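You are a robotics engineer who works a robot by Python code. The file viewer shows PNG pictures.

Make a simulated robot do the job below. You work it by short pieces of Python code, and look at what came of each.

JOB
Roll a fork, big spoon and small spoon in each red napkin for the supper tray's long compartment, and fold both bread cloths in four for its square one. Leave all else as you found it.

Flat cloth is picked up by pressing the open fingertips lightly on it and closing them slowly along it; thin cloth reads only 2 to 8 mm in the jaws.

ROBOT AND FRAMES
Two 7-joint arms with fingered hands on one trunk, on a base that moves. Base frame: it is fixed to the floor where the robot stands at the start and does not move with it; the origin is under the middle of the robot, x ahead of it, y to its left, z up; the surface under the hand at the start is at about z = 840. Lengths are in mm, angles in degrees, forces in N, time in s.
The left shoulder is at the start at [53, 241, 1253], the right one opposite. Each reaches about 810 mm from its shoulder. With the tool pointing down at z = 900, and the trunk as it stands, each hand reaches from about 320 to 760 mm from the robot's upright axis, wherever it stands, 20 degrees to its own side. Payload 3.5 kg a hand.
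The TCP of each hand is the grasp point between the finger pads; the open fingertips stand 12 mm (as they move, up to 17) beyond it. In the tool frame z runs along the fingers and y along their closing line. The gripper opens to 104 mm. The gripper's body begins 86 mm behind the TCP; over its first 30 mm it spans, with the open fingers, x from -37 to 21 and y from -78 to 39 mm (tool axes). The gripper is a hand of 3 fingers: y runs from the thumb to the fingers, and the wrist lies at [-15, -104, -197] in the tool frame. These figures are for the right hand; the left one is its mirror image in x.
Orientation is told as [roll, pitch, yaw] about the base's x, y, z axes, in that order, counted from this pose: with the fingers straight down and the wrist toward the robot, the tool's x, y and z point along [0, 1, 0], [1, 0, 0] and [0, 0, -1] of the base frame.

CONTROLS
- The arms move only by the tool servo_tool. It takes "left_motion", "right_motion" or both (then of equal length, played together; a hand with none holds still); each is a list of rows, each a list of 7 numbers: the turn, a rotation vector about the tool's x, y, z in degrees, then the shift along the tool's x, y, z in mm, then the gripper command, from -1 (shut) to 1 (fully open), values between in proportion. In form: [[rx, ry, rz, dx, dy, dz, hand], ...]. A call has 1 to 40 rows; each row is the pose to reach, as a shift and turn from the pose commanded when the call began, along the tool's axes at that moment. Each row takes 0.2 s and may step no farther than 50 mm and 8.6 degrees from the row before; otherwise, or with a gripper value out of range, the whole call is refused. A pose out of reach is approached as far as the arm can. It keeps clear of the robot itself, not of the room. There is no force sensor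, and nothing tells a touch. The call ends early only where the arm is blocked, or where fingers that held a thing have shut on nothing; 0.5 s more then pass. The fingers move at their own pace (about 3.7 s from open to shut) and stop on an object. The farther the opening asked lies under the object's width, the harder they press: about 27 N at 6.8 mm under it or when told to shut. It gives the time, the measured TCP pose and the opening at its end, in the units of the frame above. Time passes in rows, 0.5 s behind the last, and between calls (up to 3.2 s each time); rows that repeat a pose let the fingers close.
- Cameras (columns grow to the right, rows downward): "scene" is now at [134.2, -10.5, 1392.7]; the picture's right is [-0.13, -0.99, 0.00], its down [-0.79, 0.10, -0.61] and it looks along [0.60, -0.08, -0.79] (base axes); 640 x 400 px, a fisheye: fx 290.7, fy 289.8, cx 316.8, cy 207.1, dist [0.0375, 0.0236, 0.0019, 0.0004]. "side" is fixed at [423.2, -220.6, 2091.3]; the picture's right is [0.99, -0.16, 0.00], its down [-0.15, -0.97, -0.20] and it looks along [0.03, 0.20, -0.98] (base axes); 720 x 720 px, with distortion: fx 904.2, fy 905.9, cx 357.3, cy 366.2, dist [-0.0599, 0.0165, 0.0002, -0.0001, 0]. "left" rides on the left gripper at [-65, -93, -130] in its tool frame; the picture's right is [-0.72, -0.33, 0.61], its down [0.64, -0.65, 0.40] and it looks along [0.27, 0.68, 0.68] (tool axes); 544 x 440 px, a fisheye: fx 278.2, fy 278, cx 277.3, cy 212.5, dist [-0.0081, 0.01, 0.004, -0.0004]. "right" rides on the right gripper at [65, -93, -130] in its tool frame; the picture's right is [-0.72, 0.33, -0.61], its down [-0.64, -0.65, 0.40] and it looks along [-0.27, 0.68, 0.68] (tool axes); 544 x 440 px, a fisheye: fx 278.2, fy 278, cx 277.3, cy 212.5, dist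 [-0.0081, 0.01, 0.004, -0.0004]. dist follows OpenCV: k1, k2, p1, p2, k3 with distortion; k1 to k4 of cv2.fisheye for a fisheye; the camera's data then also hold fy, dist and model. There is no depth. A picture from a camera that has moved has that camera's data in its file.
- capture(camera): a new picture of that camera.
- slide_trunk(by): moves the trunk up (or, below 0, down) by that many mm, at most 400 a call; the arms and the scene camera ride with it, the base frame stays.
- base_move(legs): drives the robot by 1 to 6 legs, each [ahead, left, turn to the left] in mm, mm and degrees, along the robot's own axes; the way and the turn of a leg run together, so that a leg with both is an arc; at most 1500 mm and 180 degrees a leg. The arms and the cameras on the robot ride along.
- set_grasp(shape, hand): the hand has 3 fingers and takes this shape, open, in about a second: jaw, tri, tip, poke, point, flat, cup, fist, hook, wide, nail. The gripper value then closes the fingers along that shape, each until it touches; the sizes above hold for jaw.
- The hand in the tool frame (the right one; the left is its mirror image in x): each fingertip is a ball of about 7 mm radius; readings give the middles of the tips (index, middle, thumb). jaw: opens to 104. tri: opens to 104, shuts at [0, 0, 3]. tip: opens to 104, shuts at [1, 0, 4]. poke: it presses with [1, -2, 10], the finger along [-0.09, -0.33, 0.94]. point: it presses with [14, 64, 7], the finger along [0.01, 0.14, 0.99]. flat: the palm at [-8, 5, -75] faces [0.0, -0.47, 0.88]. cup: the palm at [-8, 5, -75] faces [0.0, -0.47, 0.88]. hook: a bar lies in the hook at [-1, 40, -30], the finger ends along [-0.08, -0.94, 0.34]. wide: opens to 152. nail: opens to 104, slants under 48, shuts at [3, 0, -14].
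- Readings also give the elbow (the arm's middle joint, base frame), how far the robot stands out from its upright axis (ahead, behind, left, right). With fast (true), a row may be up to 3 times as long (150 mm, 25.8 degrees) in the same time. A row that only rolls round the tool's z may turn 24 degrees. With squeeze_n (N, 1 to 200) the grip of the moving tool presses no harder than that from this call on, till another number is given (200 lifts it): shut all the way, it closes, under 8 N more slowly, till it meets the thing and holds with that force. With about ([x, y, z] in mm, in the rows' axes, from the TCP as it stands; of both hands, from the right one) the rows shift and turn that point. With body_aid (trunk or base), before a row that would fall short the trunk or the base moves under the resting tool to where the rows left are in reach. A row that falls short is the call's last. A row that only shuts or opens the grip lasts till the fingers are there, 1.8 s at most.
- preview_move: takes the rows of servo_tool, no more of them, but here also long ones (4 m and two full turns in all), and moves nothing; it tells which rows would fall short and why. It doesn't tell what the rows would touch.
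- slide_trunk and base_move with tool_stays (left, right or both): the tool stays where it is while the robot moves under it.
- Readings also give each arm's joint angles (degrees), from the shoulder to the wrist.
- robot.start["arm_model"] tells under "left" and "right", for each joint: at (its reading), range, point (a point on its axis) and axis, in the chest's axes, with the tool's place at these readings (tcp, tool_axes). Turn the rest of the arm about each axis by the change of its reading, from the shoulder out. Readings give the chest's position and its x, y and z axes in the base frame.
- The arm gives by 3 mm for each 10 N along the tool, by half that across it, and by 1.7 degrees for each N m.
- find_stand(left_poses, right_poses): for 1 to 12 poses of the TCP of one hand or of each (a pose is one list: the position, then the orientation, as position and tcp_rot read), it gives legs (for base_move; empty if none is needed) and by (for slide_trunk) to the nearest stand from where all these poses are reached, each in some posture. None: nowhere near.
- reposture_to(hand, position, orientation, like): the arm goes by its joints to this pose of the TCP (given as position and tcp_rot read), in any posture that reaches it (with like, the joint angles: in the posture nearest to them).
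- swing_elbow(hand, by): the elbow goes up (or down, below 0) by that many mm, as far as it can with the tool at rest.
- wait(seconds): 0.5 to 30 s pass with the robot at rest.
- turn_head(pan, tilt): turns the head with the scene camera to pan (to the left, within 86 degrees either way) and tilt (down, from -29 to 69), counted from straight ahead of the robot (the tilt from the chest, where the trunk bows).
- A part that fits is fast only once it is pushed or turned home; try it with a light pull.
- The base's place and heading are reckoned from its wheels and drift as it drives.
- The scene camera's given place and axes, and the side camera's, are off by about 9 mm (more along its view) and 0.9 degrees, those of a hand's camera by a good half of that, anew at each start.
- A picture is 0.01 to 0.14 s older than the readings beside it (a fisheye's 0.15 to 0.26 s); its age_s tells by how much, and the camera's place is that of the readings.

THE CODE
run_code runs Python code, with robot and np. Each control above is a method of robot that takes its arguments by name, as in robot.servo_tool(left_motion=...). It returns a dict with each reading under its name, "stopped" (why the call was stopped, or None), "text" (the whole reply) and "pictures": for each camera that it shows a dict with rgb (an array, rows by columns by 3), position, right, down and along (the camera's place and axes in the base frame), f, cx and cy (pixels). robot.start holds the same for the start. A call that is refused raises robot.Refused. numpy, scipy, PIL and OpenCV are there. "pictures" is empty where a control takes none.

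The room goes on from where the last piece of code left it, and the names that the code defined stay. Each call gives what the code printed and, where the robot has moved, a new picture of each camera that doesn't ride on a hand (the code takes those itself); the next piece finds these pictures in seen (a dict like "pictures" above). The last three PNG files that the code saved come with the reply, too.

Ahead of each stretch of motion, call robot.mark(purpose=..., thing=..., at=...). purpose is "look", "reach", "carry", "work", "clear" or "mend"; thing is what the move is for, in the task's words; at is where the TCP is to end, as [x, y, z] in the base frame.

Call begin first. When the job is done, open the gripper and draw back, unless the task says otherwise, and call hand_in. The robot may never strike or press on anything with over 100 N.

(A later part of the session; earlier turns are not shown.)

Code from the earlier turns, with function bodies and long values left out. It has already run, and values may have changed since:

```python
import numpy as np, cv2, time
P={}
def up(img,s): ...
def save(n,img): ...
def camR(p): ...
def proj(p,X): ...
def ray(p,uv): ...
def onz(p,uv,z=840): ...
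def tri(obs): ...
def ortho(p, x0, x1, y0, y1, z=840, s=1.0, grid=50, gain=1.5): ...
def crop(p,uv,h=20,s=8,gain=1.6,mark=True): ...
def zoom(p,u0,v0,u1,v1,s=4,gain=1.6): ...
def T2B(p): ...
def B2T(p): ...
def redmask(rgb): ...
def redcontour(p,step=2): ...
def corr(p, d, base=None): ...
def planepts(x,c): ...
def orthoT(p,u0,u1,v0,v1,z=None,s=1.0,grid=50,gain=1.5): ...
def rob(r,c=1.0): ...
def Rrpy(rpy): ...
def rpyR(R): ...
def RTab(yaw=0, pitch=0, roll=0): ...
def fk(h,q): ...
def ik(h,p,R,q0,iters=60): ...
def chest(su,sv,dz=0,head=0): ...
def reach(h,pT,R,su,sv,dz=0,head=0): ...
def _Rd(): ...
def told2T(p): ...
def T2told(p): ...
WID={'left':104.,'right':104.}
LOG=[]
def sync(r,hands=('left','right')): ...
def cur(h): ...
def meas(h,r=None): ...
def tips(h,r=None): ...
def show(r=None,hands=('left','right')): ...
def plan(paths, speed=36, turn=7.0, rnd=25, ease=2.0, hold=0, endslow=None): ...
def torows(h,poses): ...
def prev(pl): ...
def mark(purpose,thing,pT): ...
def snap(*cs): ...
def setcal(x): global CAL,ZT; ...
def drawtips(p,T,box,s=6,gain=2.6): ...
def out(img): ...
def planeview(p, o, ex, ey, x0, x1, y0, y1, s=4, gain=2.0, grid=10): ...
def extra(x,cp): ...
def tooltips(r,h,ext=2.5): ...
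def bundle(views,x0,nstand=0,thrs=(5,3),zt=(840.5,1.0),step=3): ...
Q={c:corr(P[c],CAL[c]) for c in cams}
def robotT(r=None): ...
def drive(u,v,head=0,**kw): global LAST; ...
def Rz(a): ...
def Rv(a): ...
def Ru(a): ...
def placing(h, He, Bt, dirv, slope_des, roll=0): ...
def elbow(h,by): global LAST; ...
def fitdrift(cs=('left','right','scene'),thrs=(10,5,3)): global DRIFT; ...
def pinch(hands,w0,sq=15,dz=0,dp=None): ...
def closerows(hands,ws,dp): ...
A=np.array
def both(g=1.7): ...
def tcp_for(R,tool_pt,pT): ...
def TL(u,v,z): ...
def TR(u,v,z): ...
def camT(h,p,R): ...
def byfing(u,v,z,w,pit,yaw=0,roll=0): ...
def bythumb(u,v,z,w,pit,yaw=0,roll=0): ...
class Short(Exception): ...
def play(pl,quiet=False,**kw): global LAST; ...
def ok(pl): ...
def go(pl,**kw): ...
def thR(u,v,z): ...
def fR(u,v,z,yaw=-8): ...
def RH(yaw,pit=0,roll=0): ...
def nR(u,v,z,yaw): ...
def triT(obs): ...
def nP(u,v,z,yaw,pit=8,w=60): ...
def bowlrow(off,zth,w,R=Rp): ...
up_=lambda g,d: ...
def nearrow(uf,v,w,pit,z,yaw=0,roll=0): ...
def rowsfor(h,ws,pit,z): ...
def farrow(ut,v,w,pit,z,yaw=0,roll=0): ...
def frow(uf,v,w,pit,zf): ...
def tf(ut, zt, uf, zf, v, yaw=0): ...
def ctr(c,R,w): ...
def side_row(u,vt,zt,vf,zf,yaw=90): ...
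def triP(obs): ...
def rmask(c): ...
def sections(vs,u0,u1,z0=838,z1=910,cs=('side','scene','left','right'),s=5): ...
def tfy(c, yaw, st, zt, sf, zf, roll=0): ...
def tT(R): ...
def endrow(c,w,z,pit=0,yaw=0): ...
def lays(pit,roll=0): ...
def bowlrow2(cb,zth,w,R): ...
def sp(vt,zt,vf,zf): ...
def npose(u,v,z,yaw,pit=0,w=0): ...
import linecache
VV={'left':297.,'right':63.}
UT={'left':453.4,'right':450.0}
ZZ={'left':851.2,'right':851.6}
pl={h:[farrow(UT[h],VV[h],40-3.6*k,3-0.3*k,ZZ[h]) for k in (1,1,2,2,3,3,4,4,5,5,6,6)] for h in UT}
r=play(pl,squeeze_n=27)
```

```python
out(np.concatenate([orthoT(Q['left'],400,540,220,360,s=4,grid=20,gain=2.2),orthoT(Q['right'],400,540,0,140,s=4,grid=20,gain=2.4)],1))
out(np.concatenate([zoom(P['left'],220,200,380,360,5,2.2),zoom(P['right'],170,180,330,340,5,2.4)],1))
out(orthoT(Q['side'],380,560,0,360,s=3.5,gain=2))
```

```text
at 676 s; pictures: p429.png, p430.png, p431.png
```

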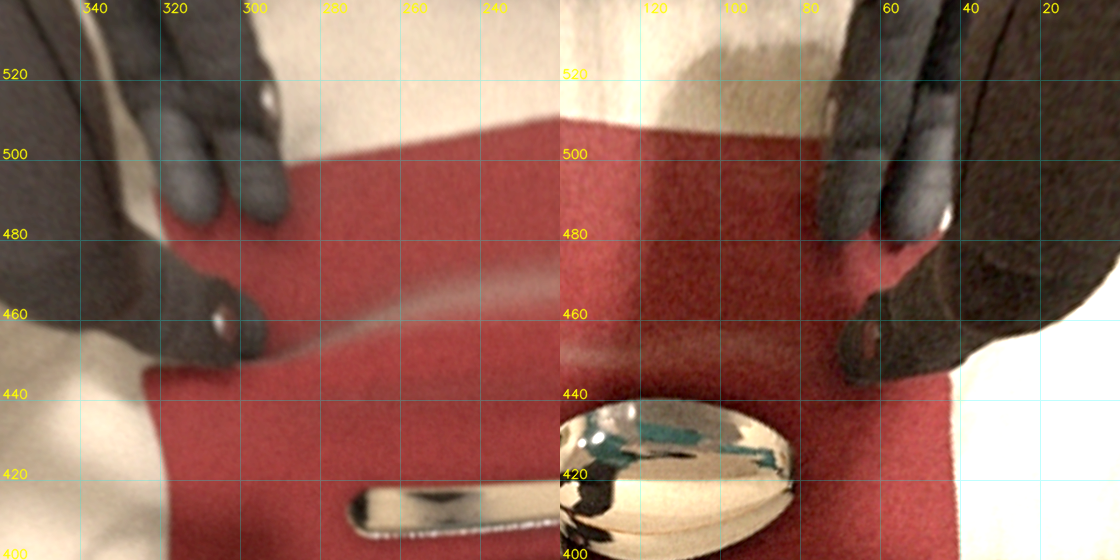

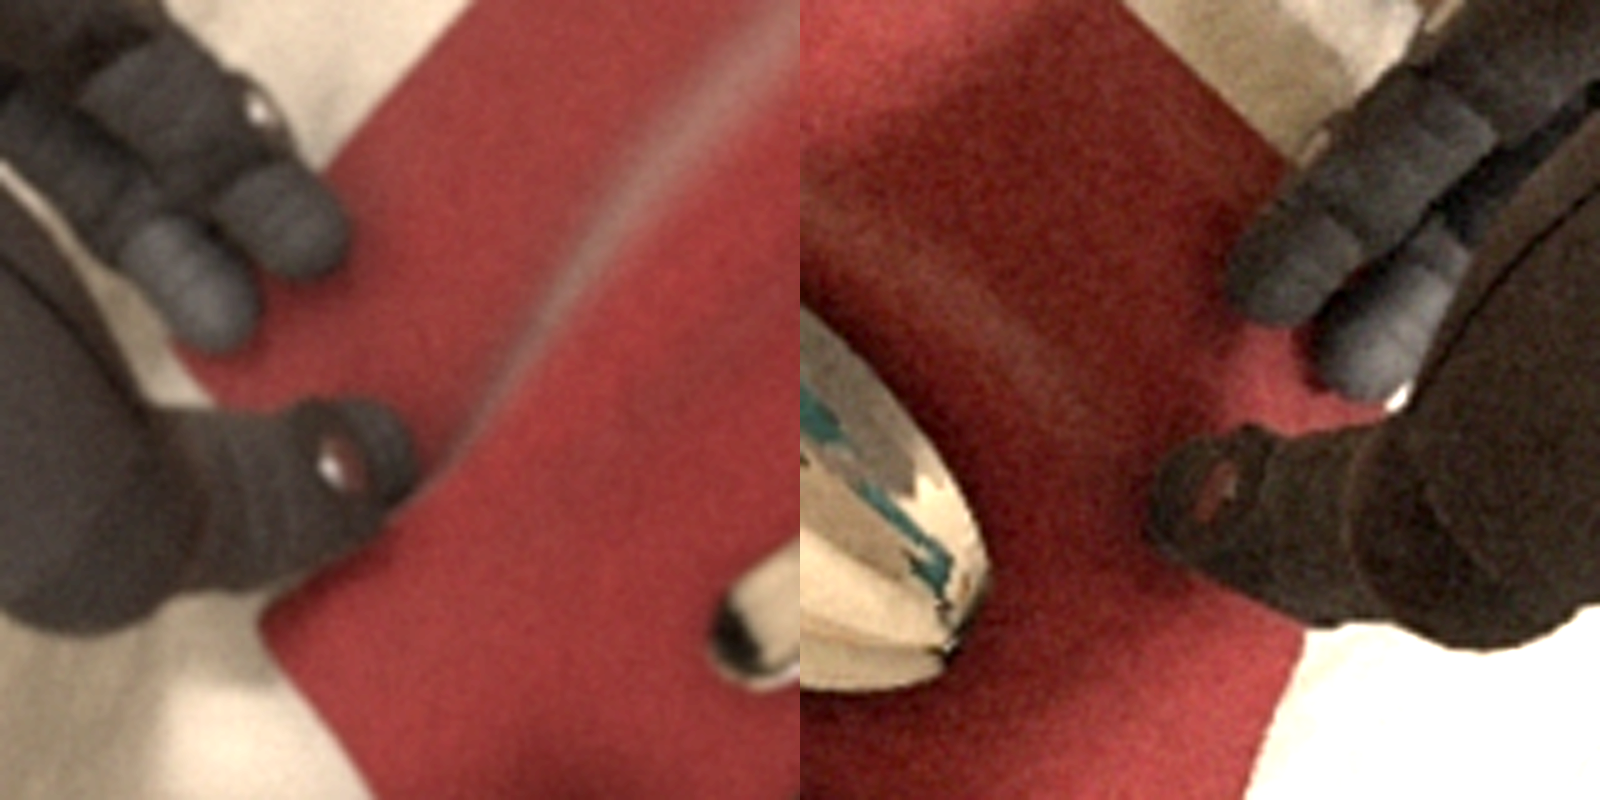

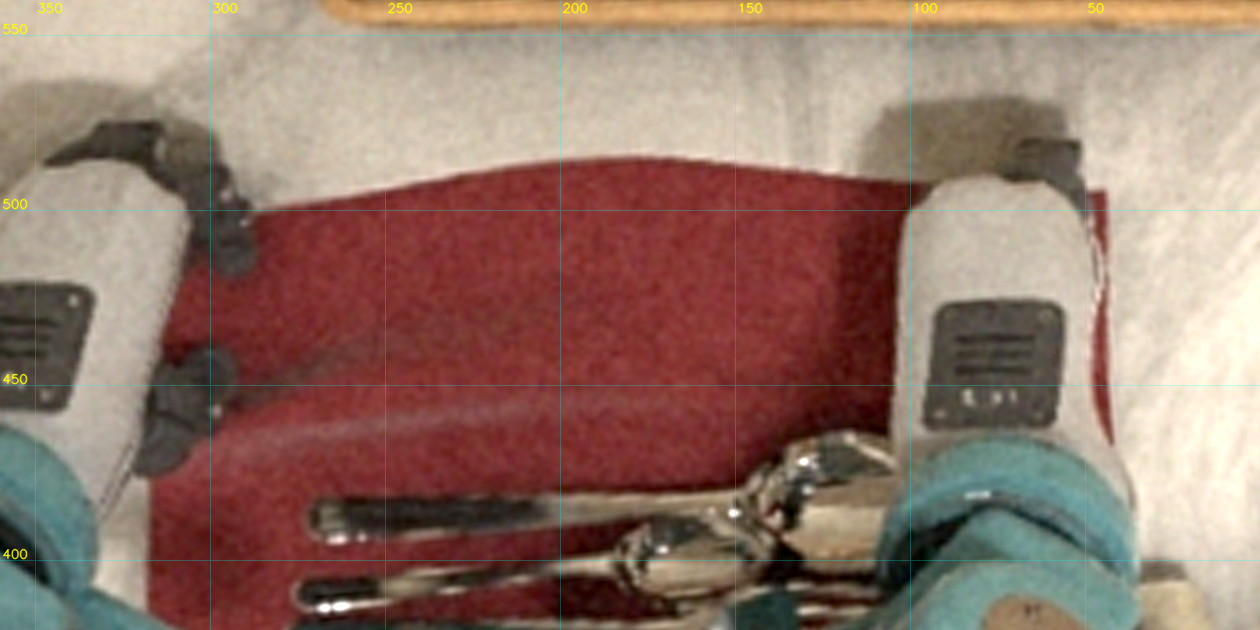

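```python
out(np.concatenate([zoom(P['left'],444,0,544,130,7,2.2),zoom(P['right'],0,0,100,130,7,2.2)],1))
out(zoom(P['scene'],200,220,380,320,7,2.2))
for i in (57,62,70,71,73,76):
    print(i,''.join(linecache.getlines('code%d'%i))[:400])
```

```text
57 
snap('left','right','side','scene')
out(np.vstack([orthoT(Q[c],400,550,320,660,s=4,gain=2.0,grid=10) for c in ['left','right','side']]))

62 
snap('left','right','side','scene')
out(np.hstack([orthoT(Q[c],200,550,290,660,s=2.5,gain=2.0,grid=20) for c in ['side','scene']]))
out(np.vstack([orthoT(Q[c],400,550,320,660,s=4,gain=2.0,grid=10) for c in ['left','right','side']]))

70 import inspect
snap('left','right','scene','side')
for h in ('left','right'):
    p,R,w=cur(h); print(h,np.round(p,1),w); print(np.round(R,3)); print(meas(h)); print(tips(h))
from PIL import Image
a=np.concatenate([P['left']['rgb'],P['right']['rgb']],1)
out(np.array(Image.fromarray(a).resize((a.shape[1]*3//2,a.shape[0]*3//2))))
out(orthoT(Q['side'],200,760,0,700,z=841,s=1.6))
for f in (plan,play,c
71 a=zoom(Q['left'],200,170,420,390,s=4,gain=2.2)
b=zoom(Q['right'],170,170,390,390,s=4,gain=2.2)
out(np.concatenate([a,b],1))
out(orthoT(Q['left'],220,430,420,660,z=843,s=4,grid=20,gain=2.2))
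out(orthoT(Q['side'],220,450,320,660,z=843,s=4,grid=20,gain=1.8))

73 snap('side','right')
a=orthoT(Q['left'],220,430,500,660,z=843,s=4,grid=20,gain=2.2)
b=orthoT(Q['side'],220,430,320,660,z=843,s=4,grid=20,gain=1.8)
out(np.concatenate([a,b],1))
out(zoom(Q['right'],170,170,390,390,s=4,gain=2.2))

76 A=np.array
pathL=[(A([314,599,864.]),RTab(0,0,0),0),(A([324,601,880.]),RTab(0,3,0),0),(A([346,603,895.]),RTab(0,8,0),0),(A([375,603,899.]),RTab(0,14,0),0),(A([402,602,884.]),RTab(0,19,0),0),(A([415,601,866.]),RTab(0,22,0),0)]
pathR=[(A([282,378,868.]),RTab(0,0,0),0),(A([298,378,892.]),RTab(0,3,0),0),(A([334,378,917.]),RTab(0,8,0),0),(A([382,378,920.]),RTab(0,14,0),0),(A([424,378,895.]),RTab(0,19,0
at 676 s; pictures: p432.png, p433.png
```

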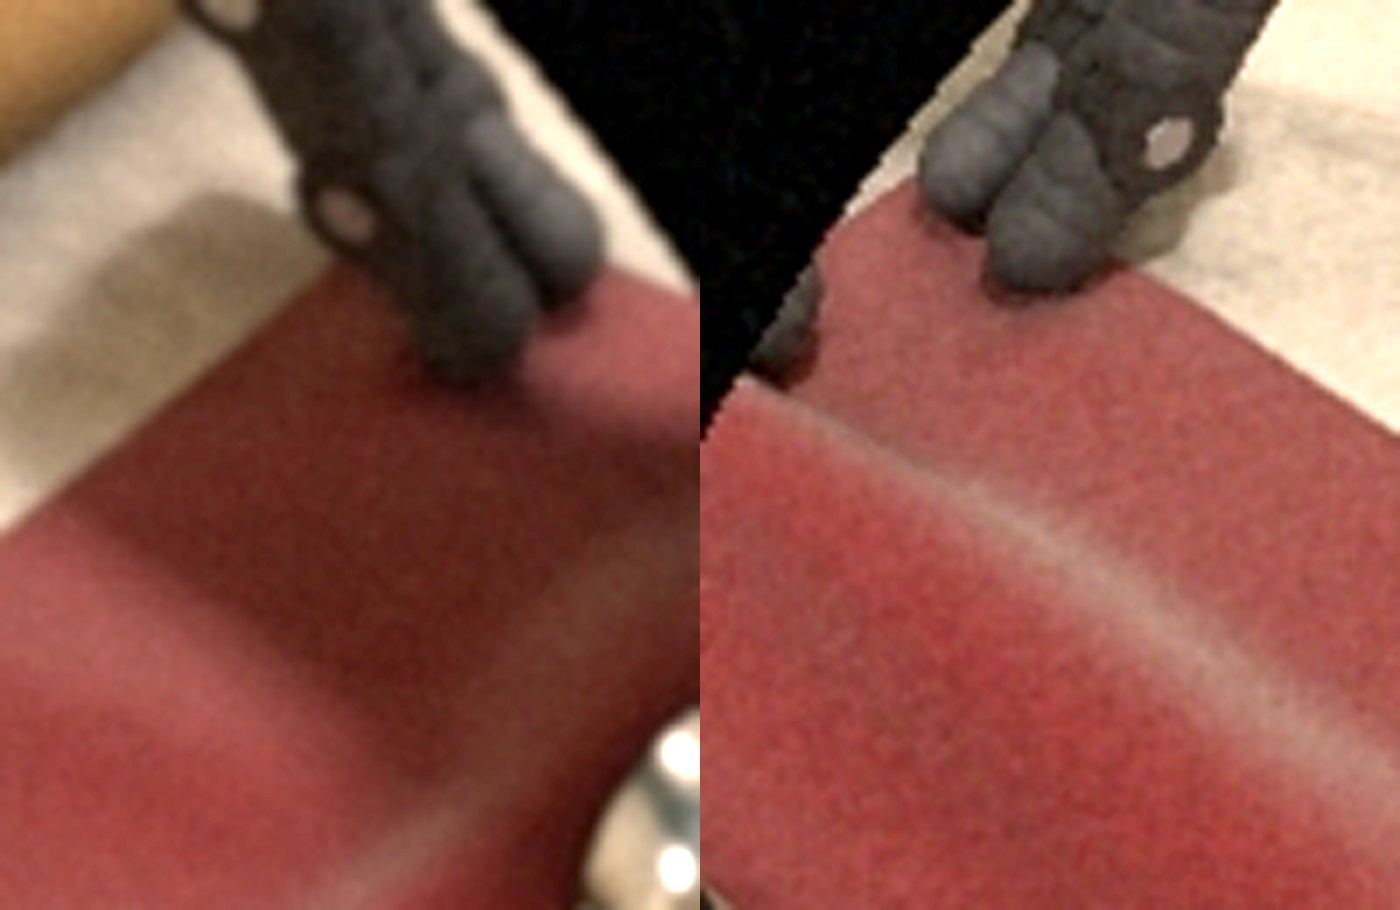

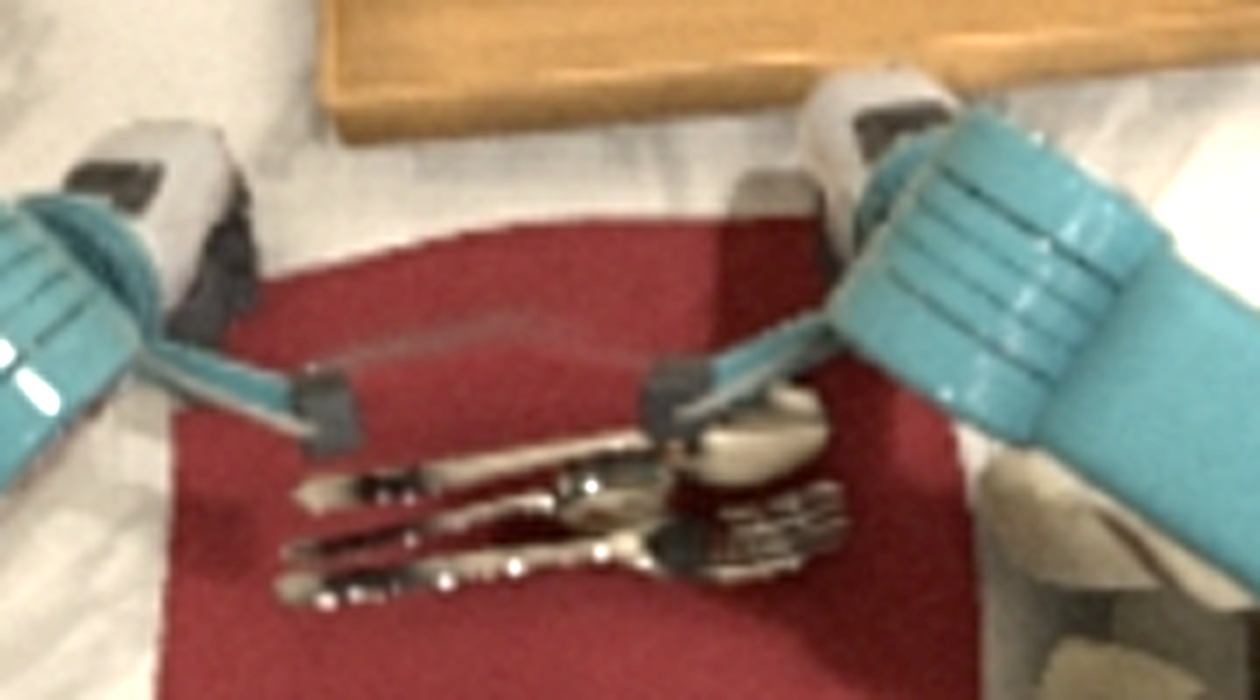

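```python
mark('mend','second red napkin, far edge',tf(442,846,501,846,62)[0])
pl=plan({'left':[tf(452,861,490,846.2,297),tf(440,864,500,846,297),tf(440,852,500,845.6,297),tf(440,845.3,500,845.3,297)],
         'right':[tf(450,858,484,854,63),tf(442,858,501,855,62),tf(442,852,501,851,62),tf(442,845.8,501,845.7,62)]},speed=[6,8,6,3],ease=0.8)
go(pl,squeeze_n=27); print(tips('left').round(1),tips('right').round(1))
snap('side','scene','left','right')
out(np.concatenate([orthoT(Q['left'],400,540,220,360,s=4,grid=20,gain=2.2),orthoT(Q['right'],400,540,0,140,s=4,grid=20,gain=2.4)],1))
out(np.concatenate([zoom(P['left'],220,200,380,360,5,2.2),zoom(P['right'],170,180,330,340,5,2.4)],1))
```

```text
12 rows: every row is in reach
left T [470.8 297.4 852.3] err [0.5 0.4 3.4] rot err 0.4 w 43.1 tips [[-6.1, 31.6, 4.0], [11.3, 29.0, 4.2], [1.1, -26.2, 2.0]] q [17, 25, -46, 97, -1, -62, 50] elbow [ 150.  495. 1076.]
right T [471.8  62.5 851.9] err [0.1 0.5 2.6] rot err 0.2 w 42.5 tips [[5.9, 28.9, 3.5], [-11.0, 28.9, 3.6], [0.2, -29.9, 3.3]] q [17, 14, -46, 93, -9, -68, 51] elbow [ 166. -147. 1060.]
t 679.2
[[502.4 291.2 849. ]
 [499.9 308.6 848.7]
 [444.6 298.6 849.7]] [[500.8  68.4 848.7]
 [500.7  51.5 848.6]
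 [442.   62.8 848.3]]
at 679 s; pictures: scene, side, p434.png, p435.png
```

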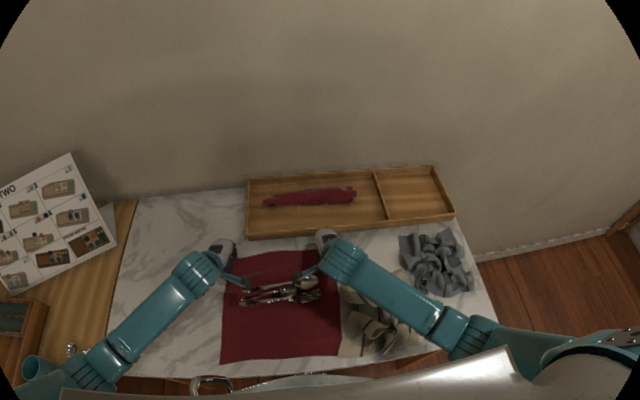

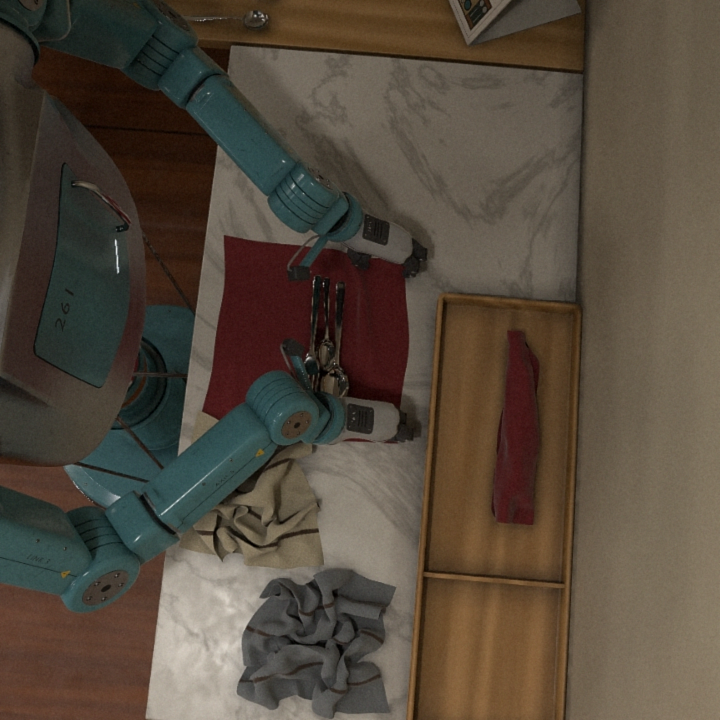

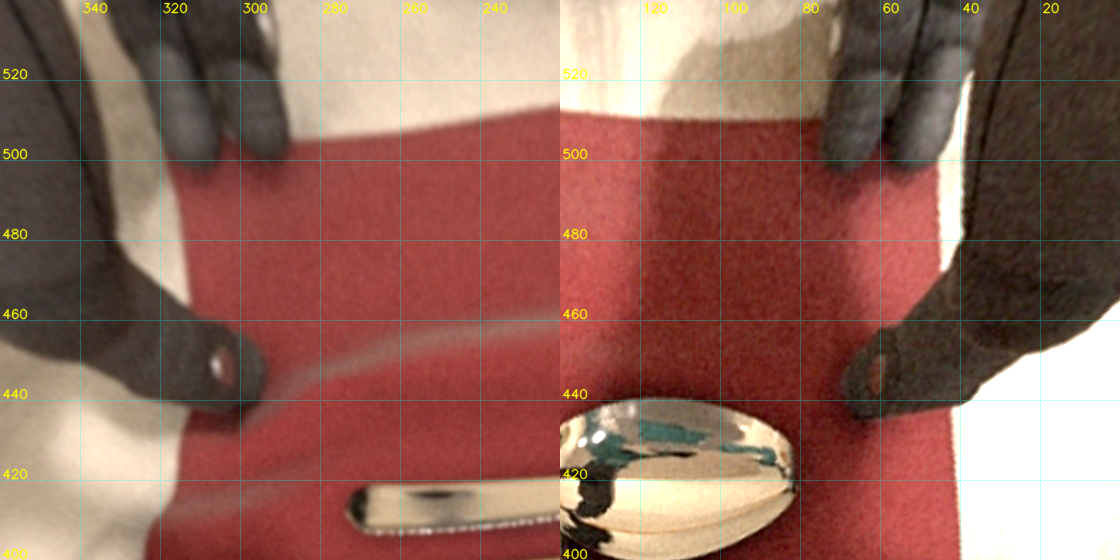

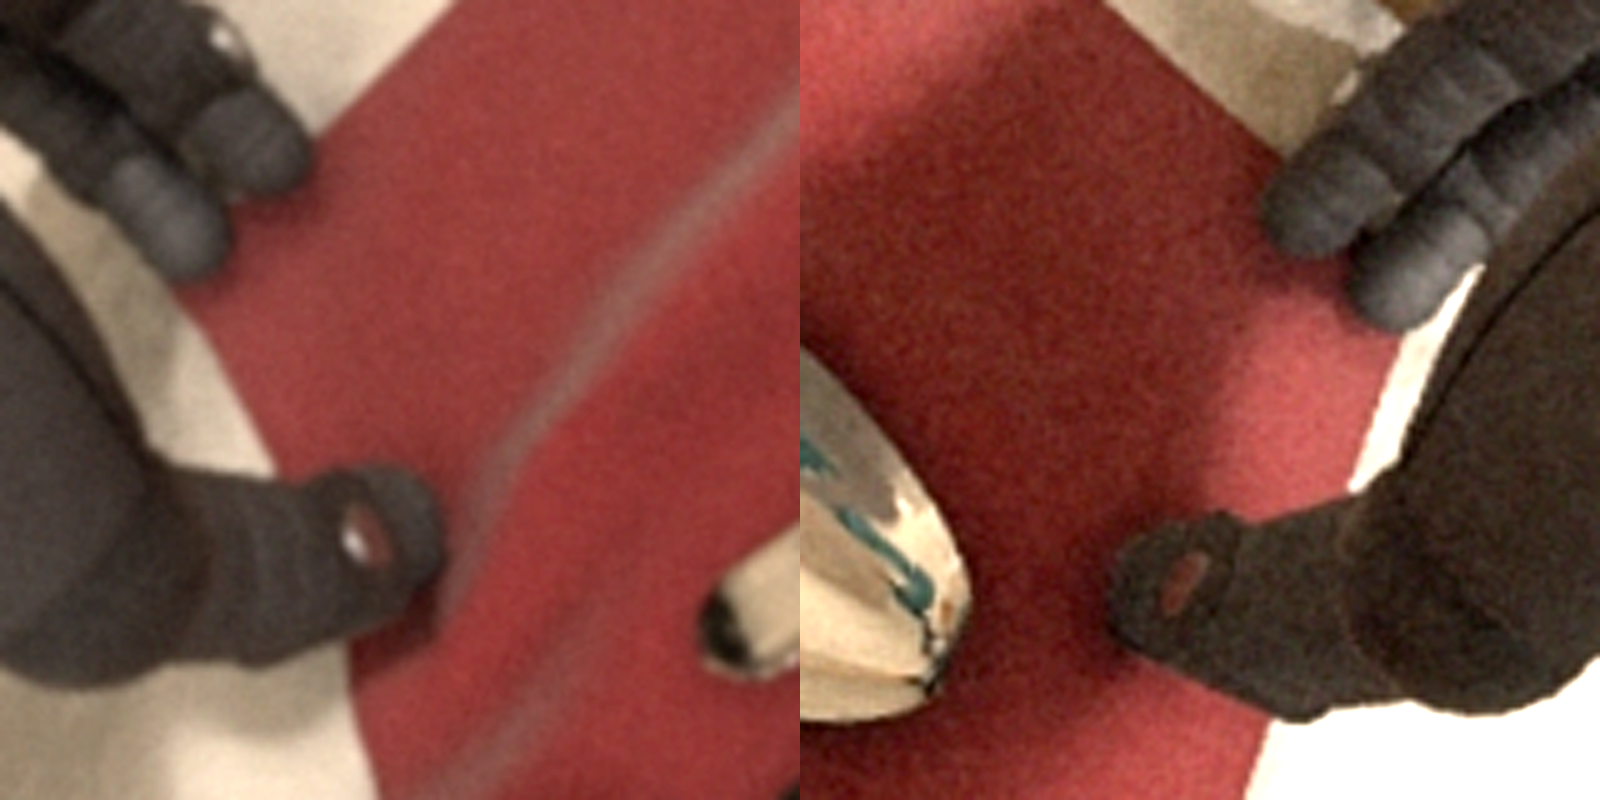

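```python
mark('work','second red napkin, far edge',tf(442,846,457,846,62)[0])
ks=(1,1,2,2,3,3,4,4,5,5)
pl={'left':[tf(440,846.0,500-3.6*k,845.6,297) for k in ks],'right':[tf(442,846.0,501-3.6*k,845.7,62) for k in ks]}
play(pl,squeeze_n=27); print(tips('left').round(1),tips('right').round(1))
snap('side','scene','left','right')
out(np.concatenate([orthoT(Q['left'],400,540,220,360,s=4,grid=20,gain=2.2),orthoT(Q['right'],400,540,0,140,s=4,grid=20,gain=2.4)],1))
out(np.concatenate([zoom(P['left'],220,200,380,360,5,2.2),zoom(P['right'],170,180,330,340,5,2.4)],1))
```

```text
left T [461.2 297.8 849.9] err [-0.1  0.8  0.5] rot err 0.2 w 21.1 tips [[-4.4, 12.4, 1.8], [11.8, 14.7, 2.2], [-1.8, -5.1, -1.2]] q [16, 26, -47, 98, -1, -63, 52] elbow [ 147.  499. 1077.]
right T [462.5  62.3 850.3] err [-0.3  0.3  0.9] rot err 0.2 w 22.6 tips [[6.1, 13.4, 2.2], [-11.6, 16.5, 3.0], [1.2, -10.3, 1.4]] q [16, 14, -46, 94, -10, -68, 52] elbow [ 158. -150. 1059.]
t 682.0
[[473.6 293.3 848.3]
 [475.9 309.5 847.9]
 [456.  296.  851. ]] [[475.9  68.4 848.3]
 [479.   50.7 847.6]
 [452.2  63.5 848.8]]
at 682 s; pictures: scene, side, p436.png, p437.png
```

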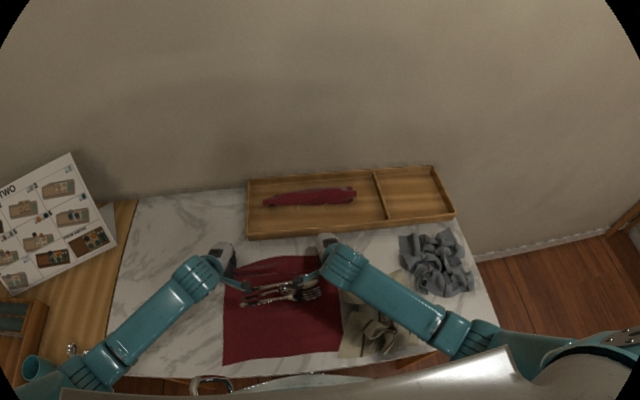

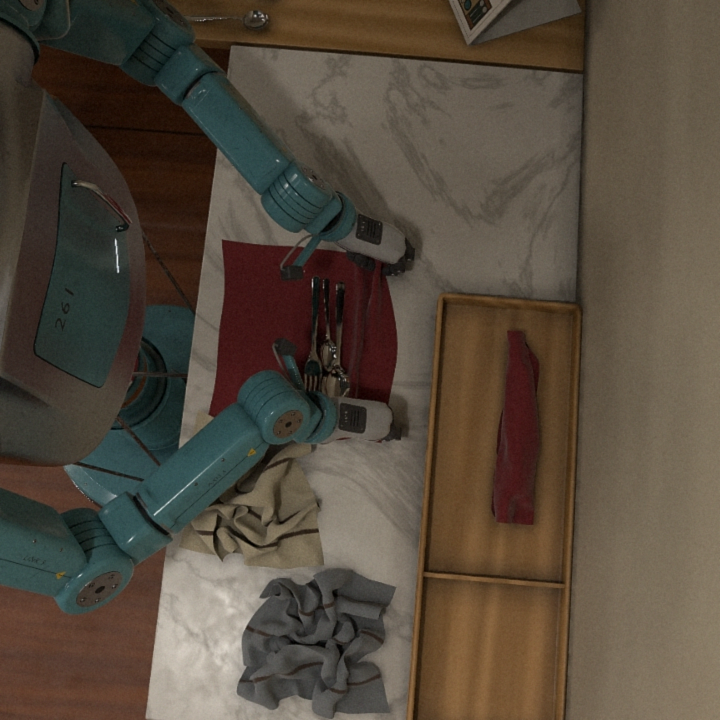

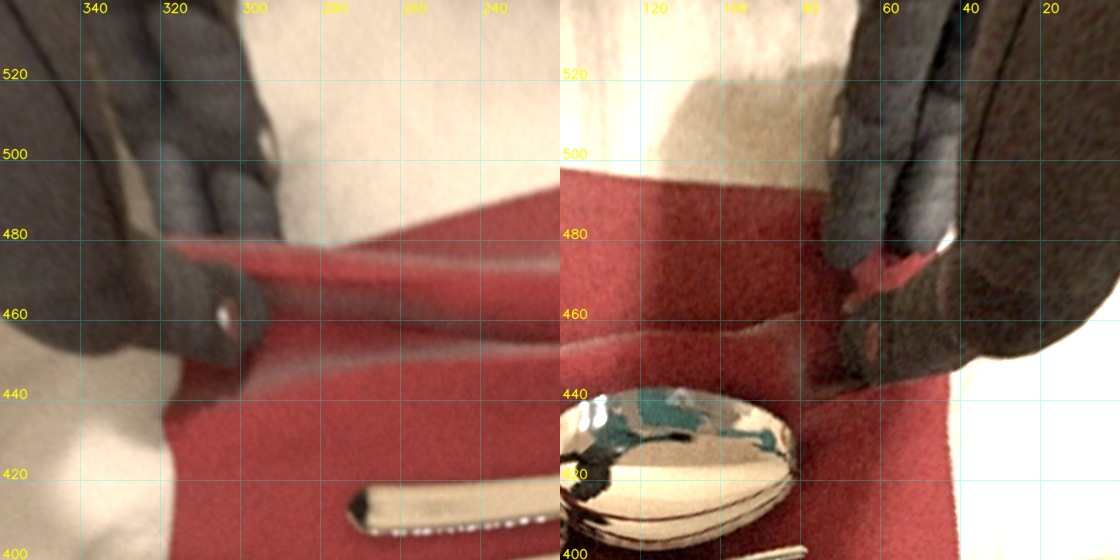

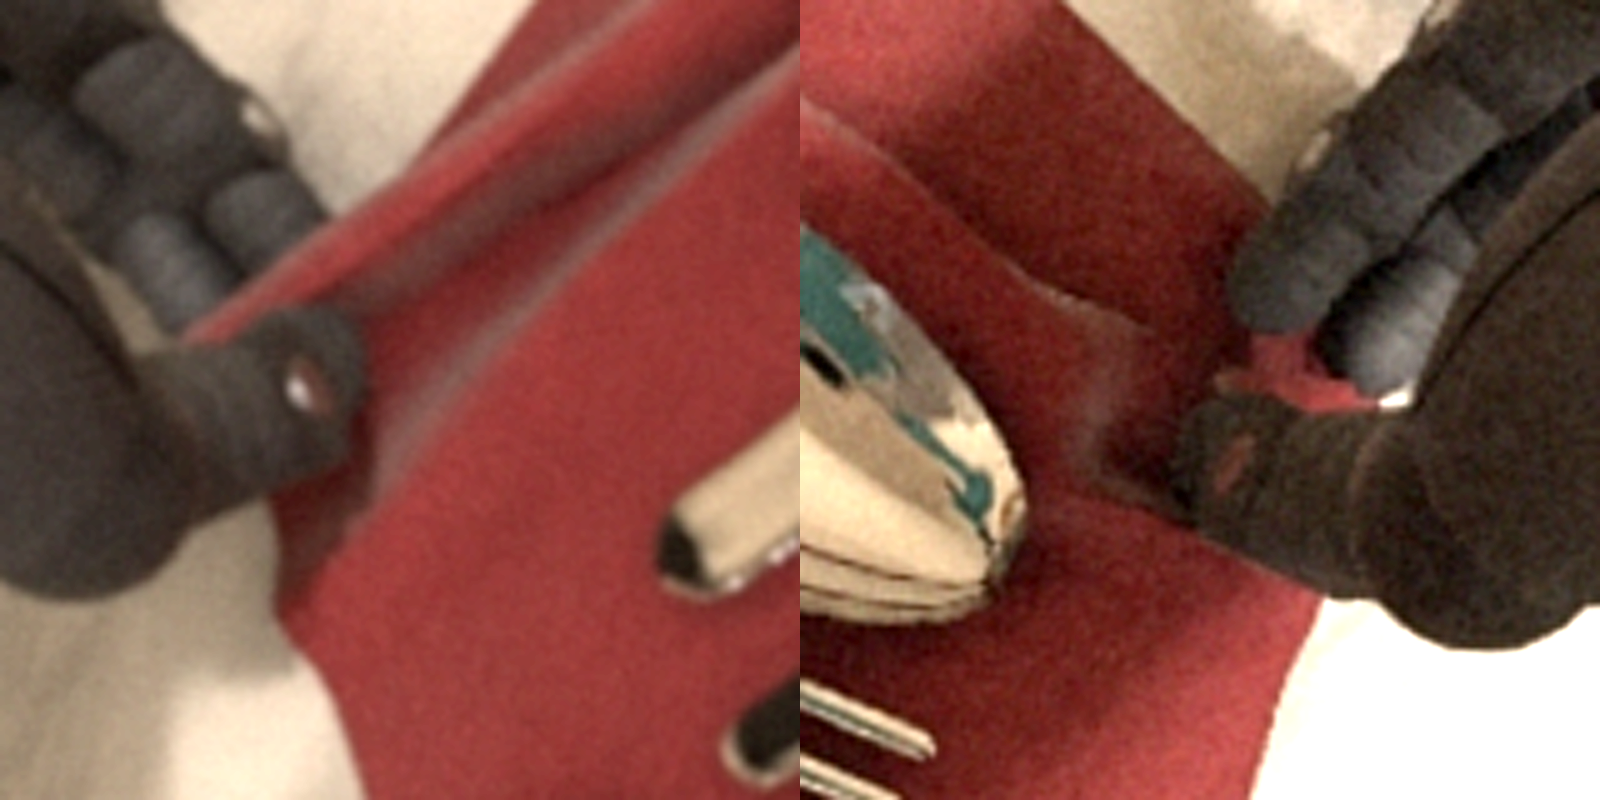

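```python
pL,RL,wL=cur('left'); pR,RR,wR=cur('right'); print(pL,wL,pR,wR)
wsR=[22.8,22.8,19.2,19.2,15.6,15.6,12,12,0,0,0]; wsL=[23.8,20.2,20.2,16.6,16.6,13,13,0,0,0,0]
pl={'left':[(pL+[0.2*i,0,0.1*i],RL,w) for i,w in enumerate(wsL)],'right':[(pR+[-min(3,0.6*(i+1)),0,0.08*i],RR,w) for i,w in enumerate(wsR)]}
play(pl,squeeze_n=27); print(tips('left').round(1),tips('right').round(1))
pl=plan({h:[(cur(h)[0]+[-3,0,14],RTab(0,-2,0),0)] for h in ('left','right')},speed=5,ease=1.0); go(pl)
snap('side','scene','left','right'); both(2)
out(np.concatenate([zoom(P['left'],220,200,380,360,5,2.2),zoom(P['right'],170,180,330,340,5,2.4)],1))
```

```text
[461.25289872 297.         849.35329414] 27.40190471871484 [462.74308362  62.         849.40398561] 26.40109754628527
left T [462.6 297.8 852.1] err [-0.6  0.8  1.7] rot err 0.2 w 1.6 tips [[-8.0, 8.2, 4.4], [9.8, 6.1, 1.9], [0.2, -2.7, 1.3]] q [16, 26, -47, 99, 0, -63, 52] elbow [ 148.  499. 1077.]
right T [459.5  63.1 850.6] err [-0.3  1.1  0.4] rot err 0.1 w 3.7 tips [[7.8, 7.1, 2.9], [-11.2, 4.8, 0.9], [0.6, -0.7, -0.1]] q [15, 14, -46, 95, -10, -68, 52] elbow [ 155. -150. 1058.]
t 688.0
[[470.8 289.7 847.8]
 [468.8 307.5 850.3]
 [459.9 298.  850.8]] [[466.6  70.9 847.8]
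 [464.3  51.9 849.8]
 [458.8  63.7 850.7]]
4 rows: every row is in reach
left T [460.  298.  864.2] err [-0.3  1.  -0.2] rot err 0.4 w 0.6 tips [[-7.5, 7.2, 3.3], [10.9, 5.6, 2.4], [0.2, -2.7, 1.3]] q [16, 27, -46, 102, -1, -65, 52] elbow [ 145.  503. 1078.]
right T [456.4  63.4 863.5] err [-0.4  1.4 -0.7] rot err 0.3 w 3.7 tips [[7.8, 7.1, 2.9], [-11.2, 4.8, 0.9], [0.6, -0.7, -0.1]] q [14, 15, -46, 98, -11, -70, 52] elbow [ 152. -153. 1058.]
t 689.2
at 690 s; pictures: scene, side, p438.png, p439.png
```

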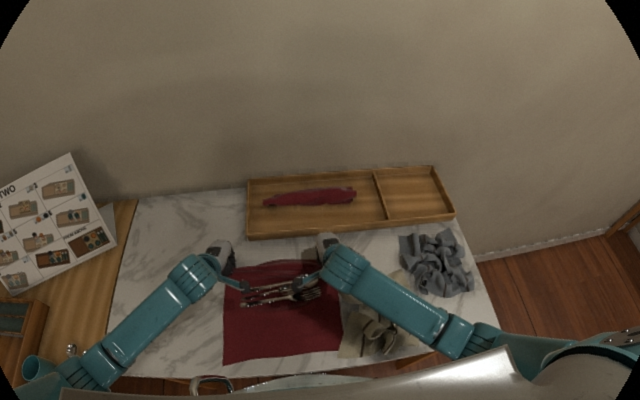

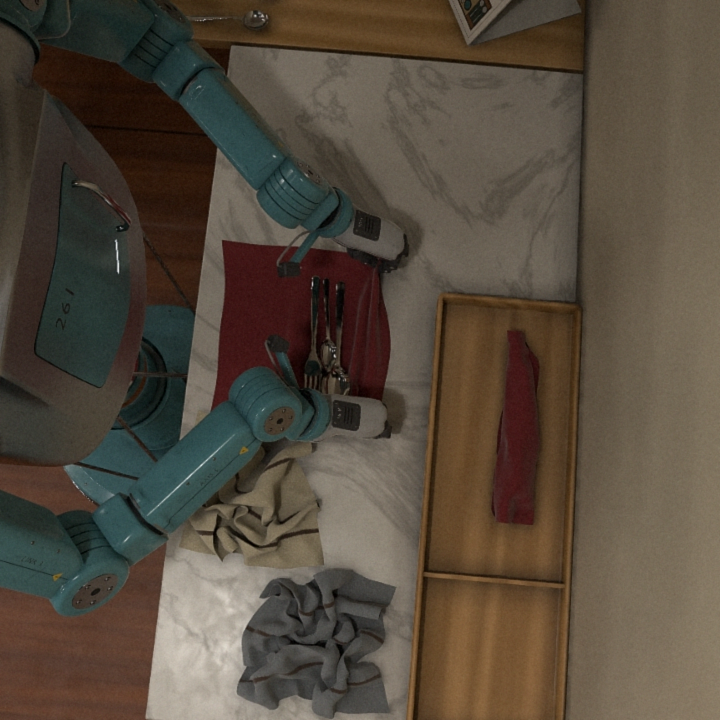

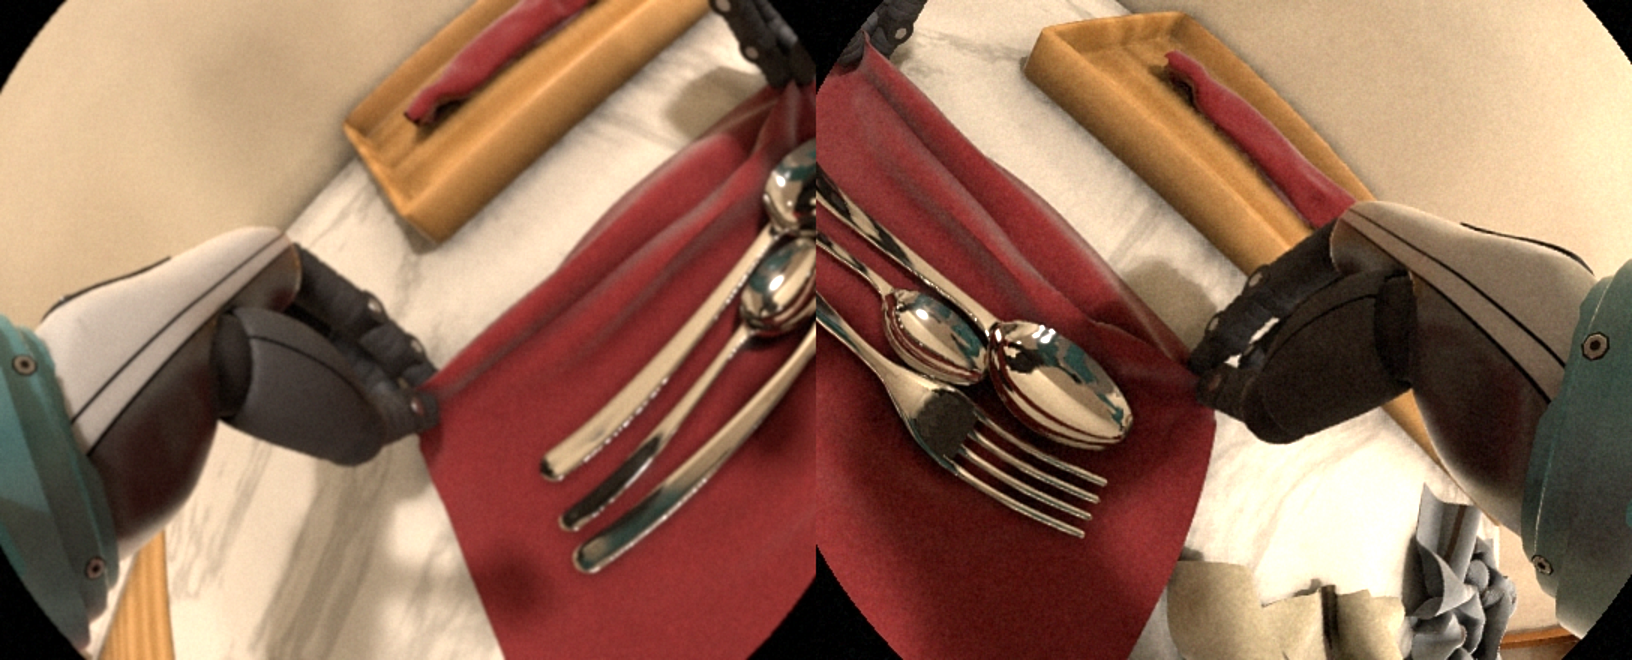

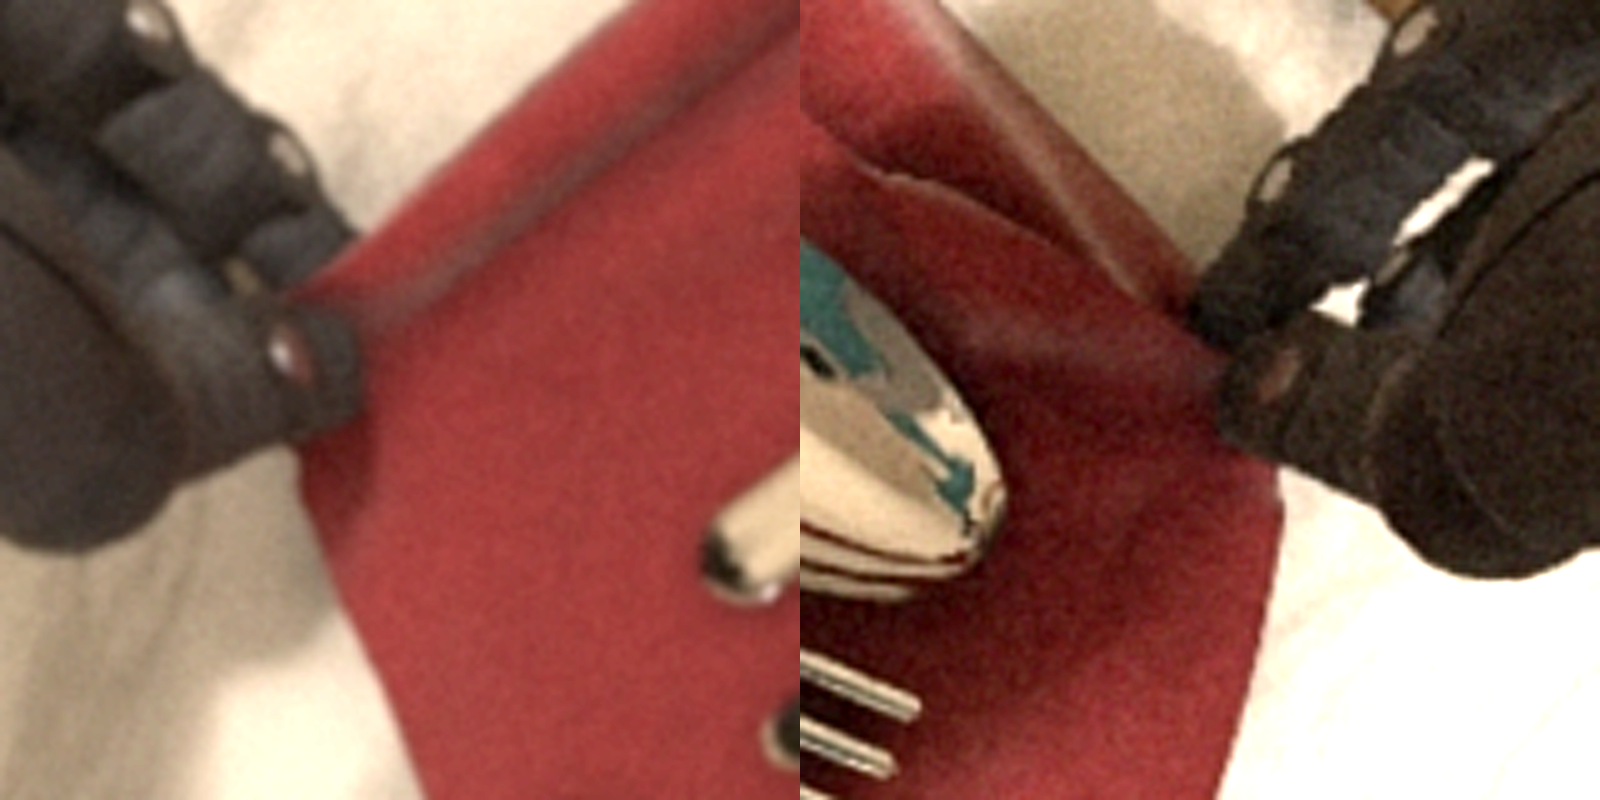

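```python
mark('work','second red napkin, far flap over the cutlery',(385,60,870))
pl=plan({'left':[(A([446,299,884.]),RTab(0,-6,0),0),(A([418,300,892.]),RTab(0,-12,0),0)],'right':[(A([444,60,879.]),RTab(0,-6,0),0),(A([420,59,885.]),RTab(0,-12,0),0)]},speed=6,ease=1.0); go(pl)
snap('side','scene','left','right'); both(2)
out(orthoT(Q['side'],200,560,0,360,s=2.5,gain=2))
```

```text
10 rows: every row is in reach
left T [418.1 300.6 892.5] err [0.1 0.6 0.5] rot err 0.4 w 0.6 tips [[-7.5, 7.2, 3.3], [10.9, 5.6, 2.4], [0.2, -2.7, 1.3]] q [4, 32, -46, 116, -18, -63, 59] elbow [  88.  526. 1077.]
right T [420.3  60.5 884.7] err [ 0.3  1.5 -0.3] rot err 0.2 w 3.4 tips [[7.8, 7.1, 2.9], [-11.2, 4.8, 0.9], [0.6, -0.7, -0.1]] q [5, 19, -50, 110, -26, -68, 60] elbow [ 105. -175. 1053.]
t 691.9
at 692 s; pictures: scene, side, p440.png, p441.png
```

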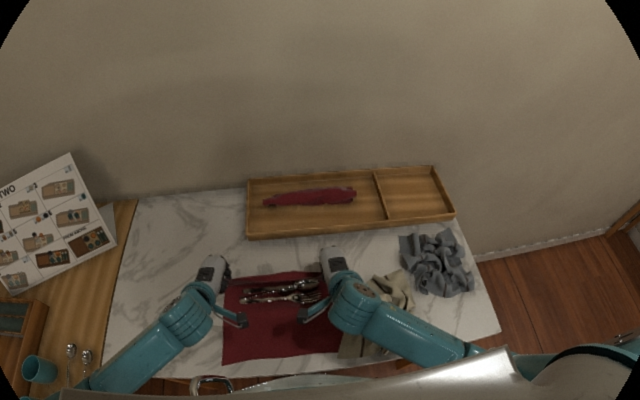

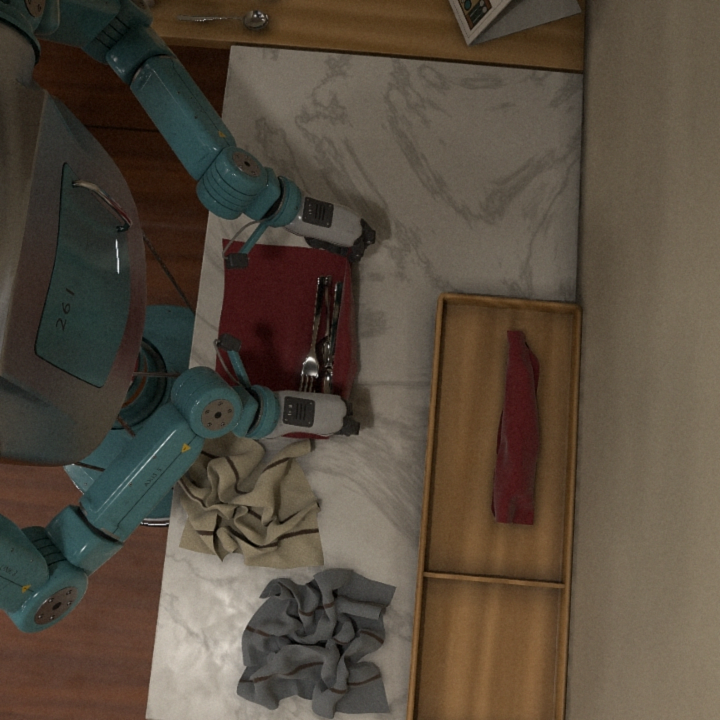

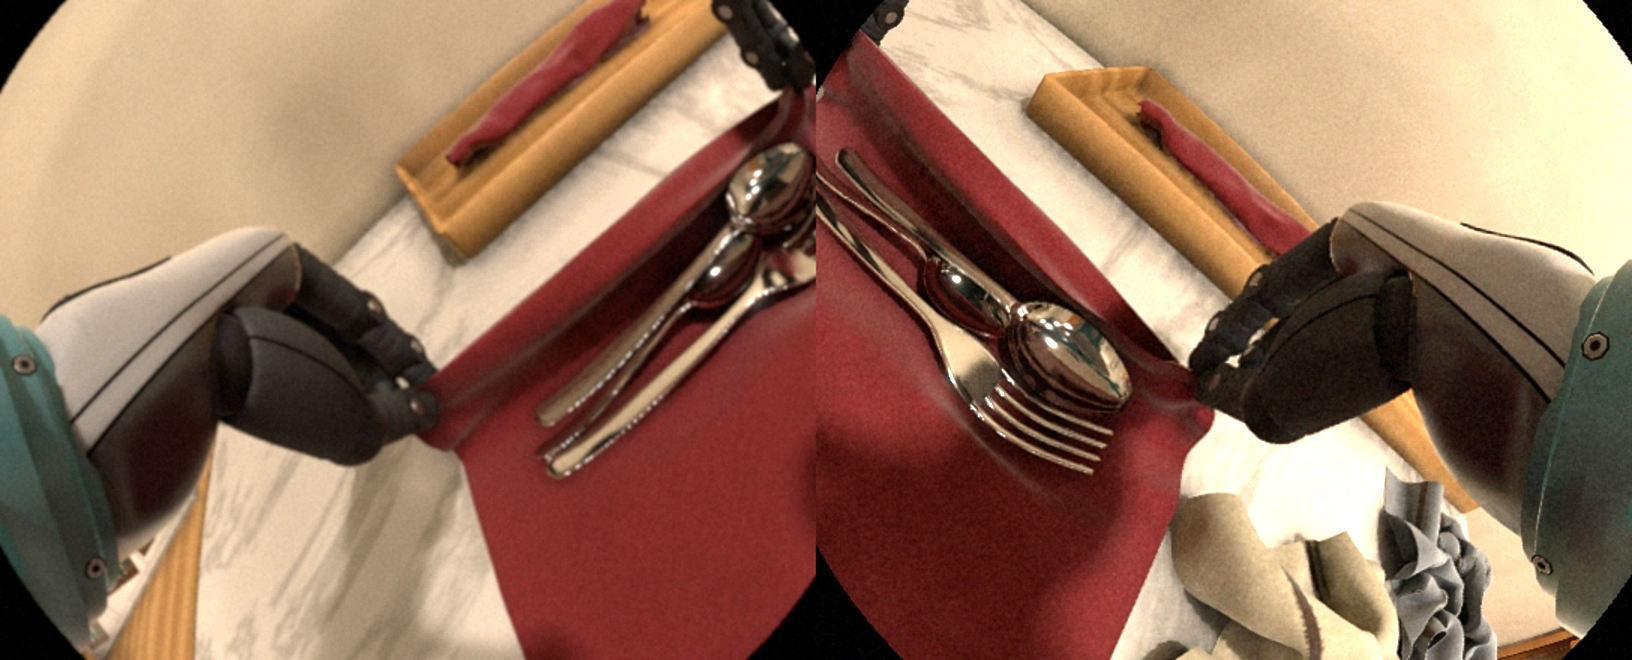

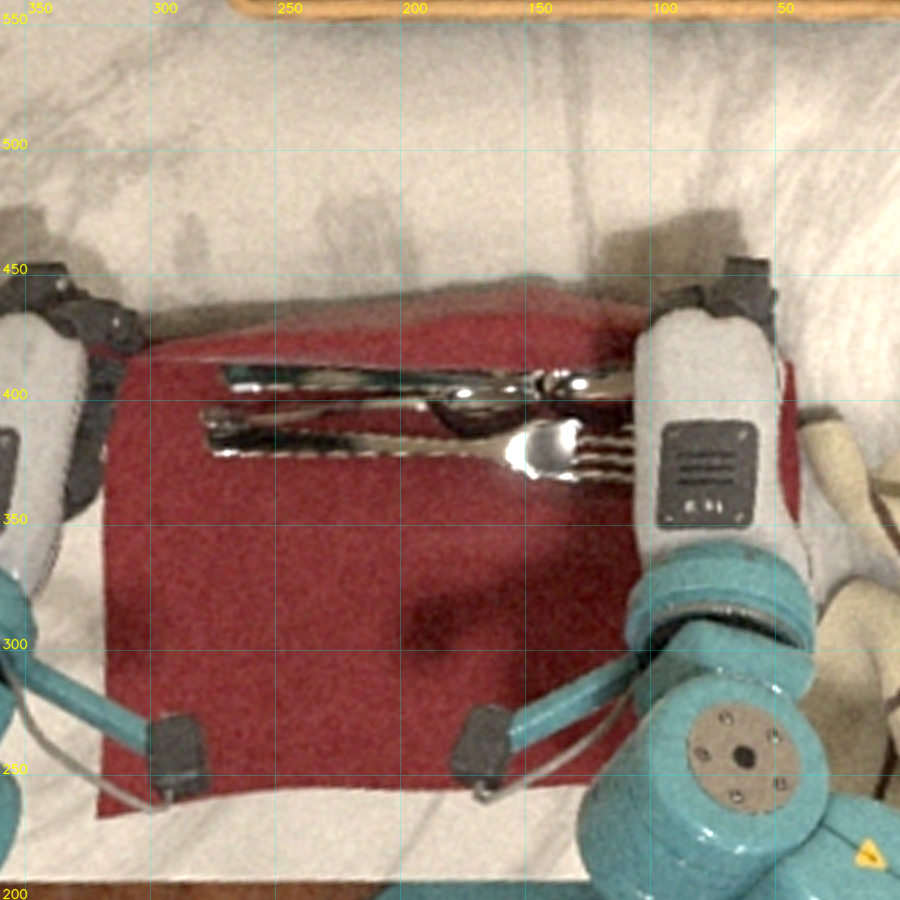

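```python
pl=plan({'left':[(A([398,300,889.]),RTab(0,-15,0),0),(A([380,300,878.]),RTab(0,-18,0),0)],'right':[(A([400,59,885.]),RTab(0,-15,0),0),(A([381,59,878.]),RTab(0,-18,0),0)]},speed=6,ease=1.0); go(pl)
snap('side','scene','left','right'); both(2)
out(orthoT(Q['side'],200,560,0,360,s=2.5,gain=2))
```

```text
8 rows: every row is in reach
left T [379.5 300.6 878.2] err [-0.5  0.6  0.2] rot err 0.3 w 0.6 tips [[-7.5, 7.2, 3.3], [10.9, 5.6, 2.4], [0.2, -2.7, 1.3]] q [-6, 33, -47, 117, -34, -57, 69] elbow [  44.  530. 1080.]
right T [381.   60.3 877.4] err [-0.   1.3 -0.6] rot err 0.3 w 3.4 tips [[7.8, 7.1, 2.9], [-11.2, 4.8, 0.9], [0.6, -0.7, -0.1]] q [-3, 21, -53, 112, -41, -64, 67] elbow [  63. -184. 1054.]
t 697.6
at 698 s; pictures: scene, side, p442.png, p443.png
```

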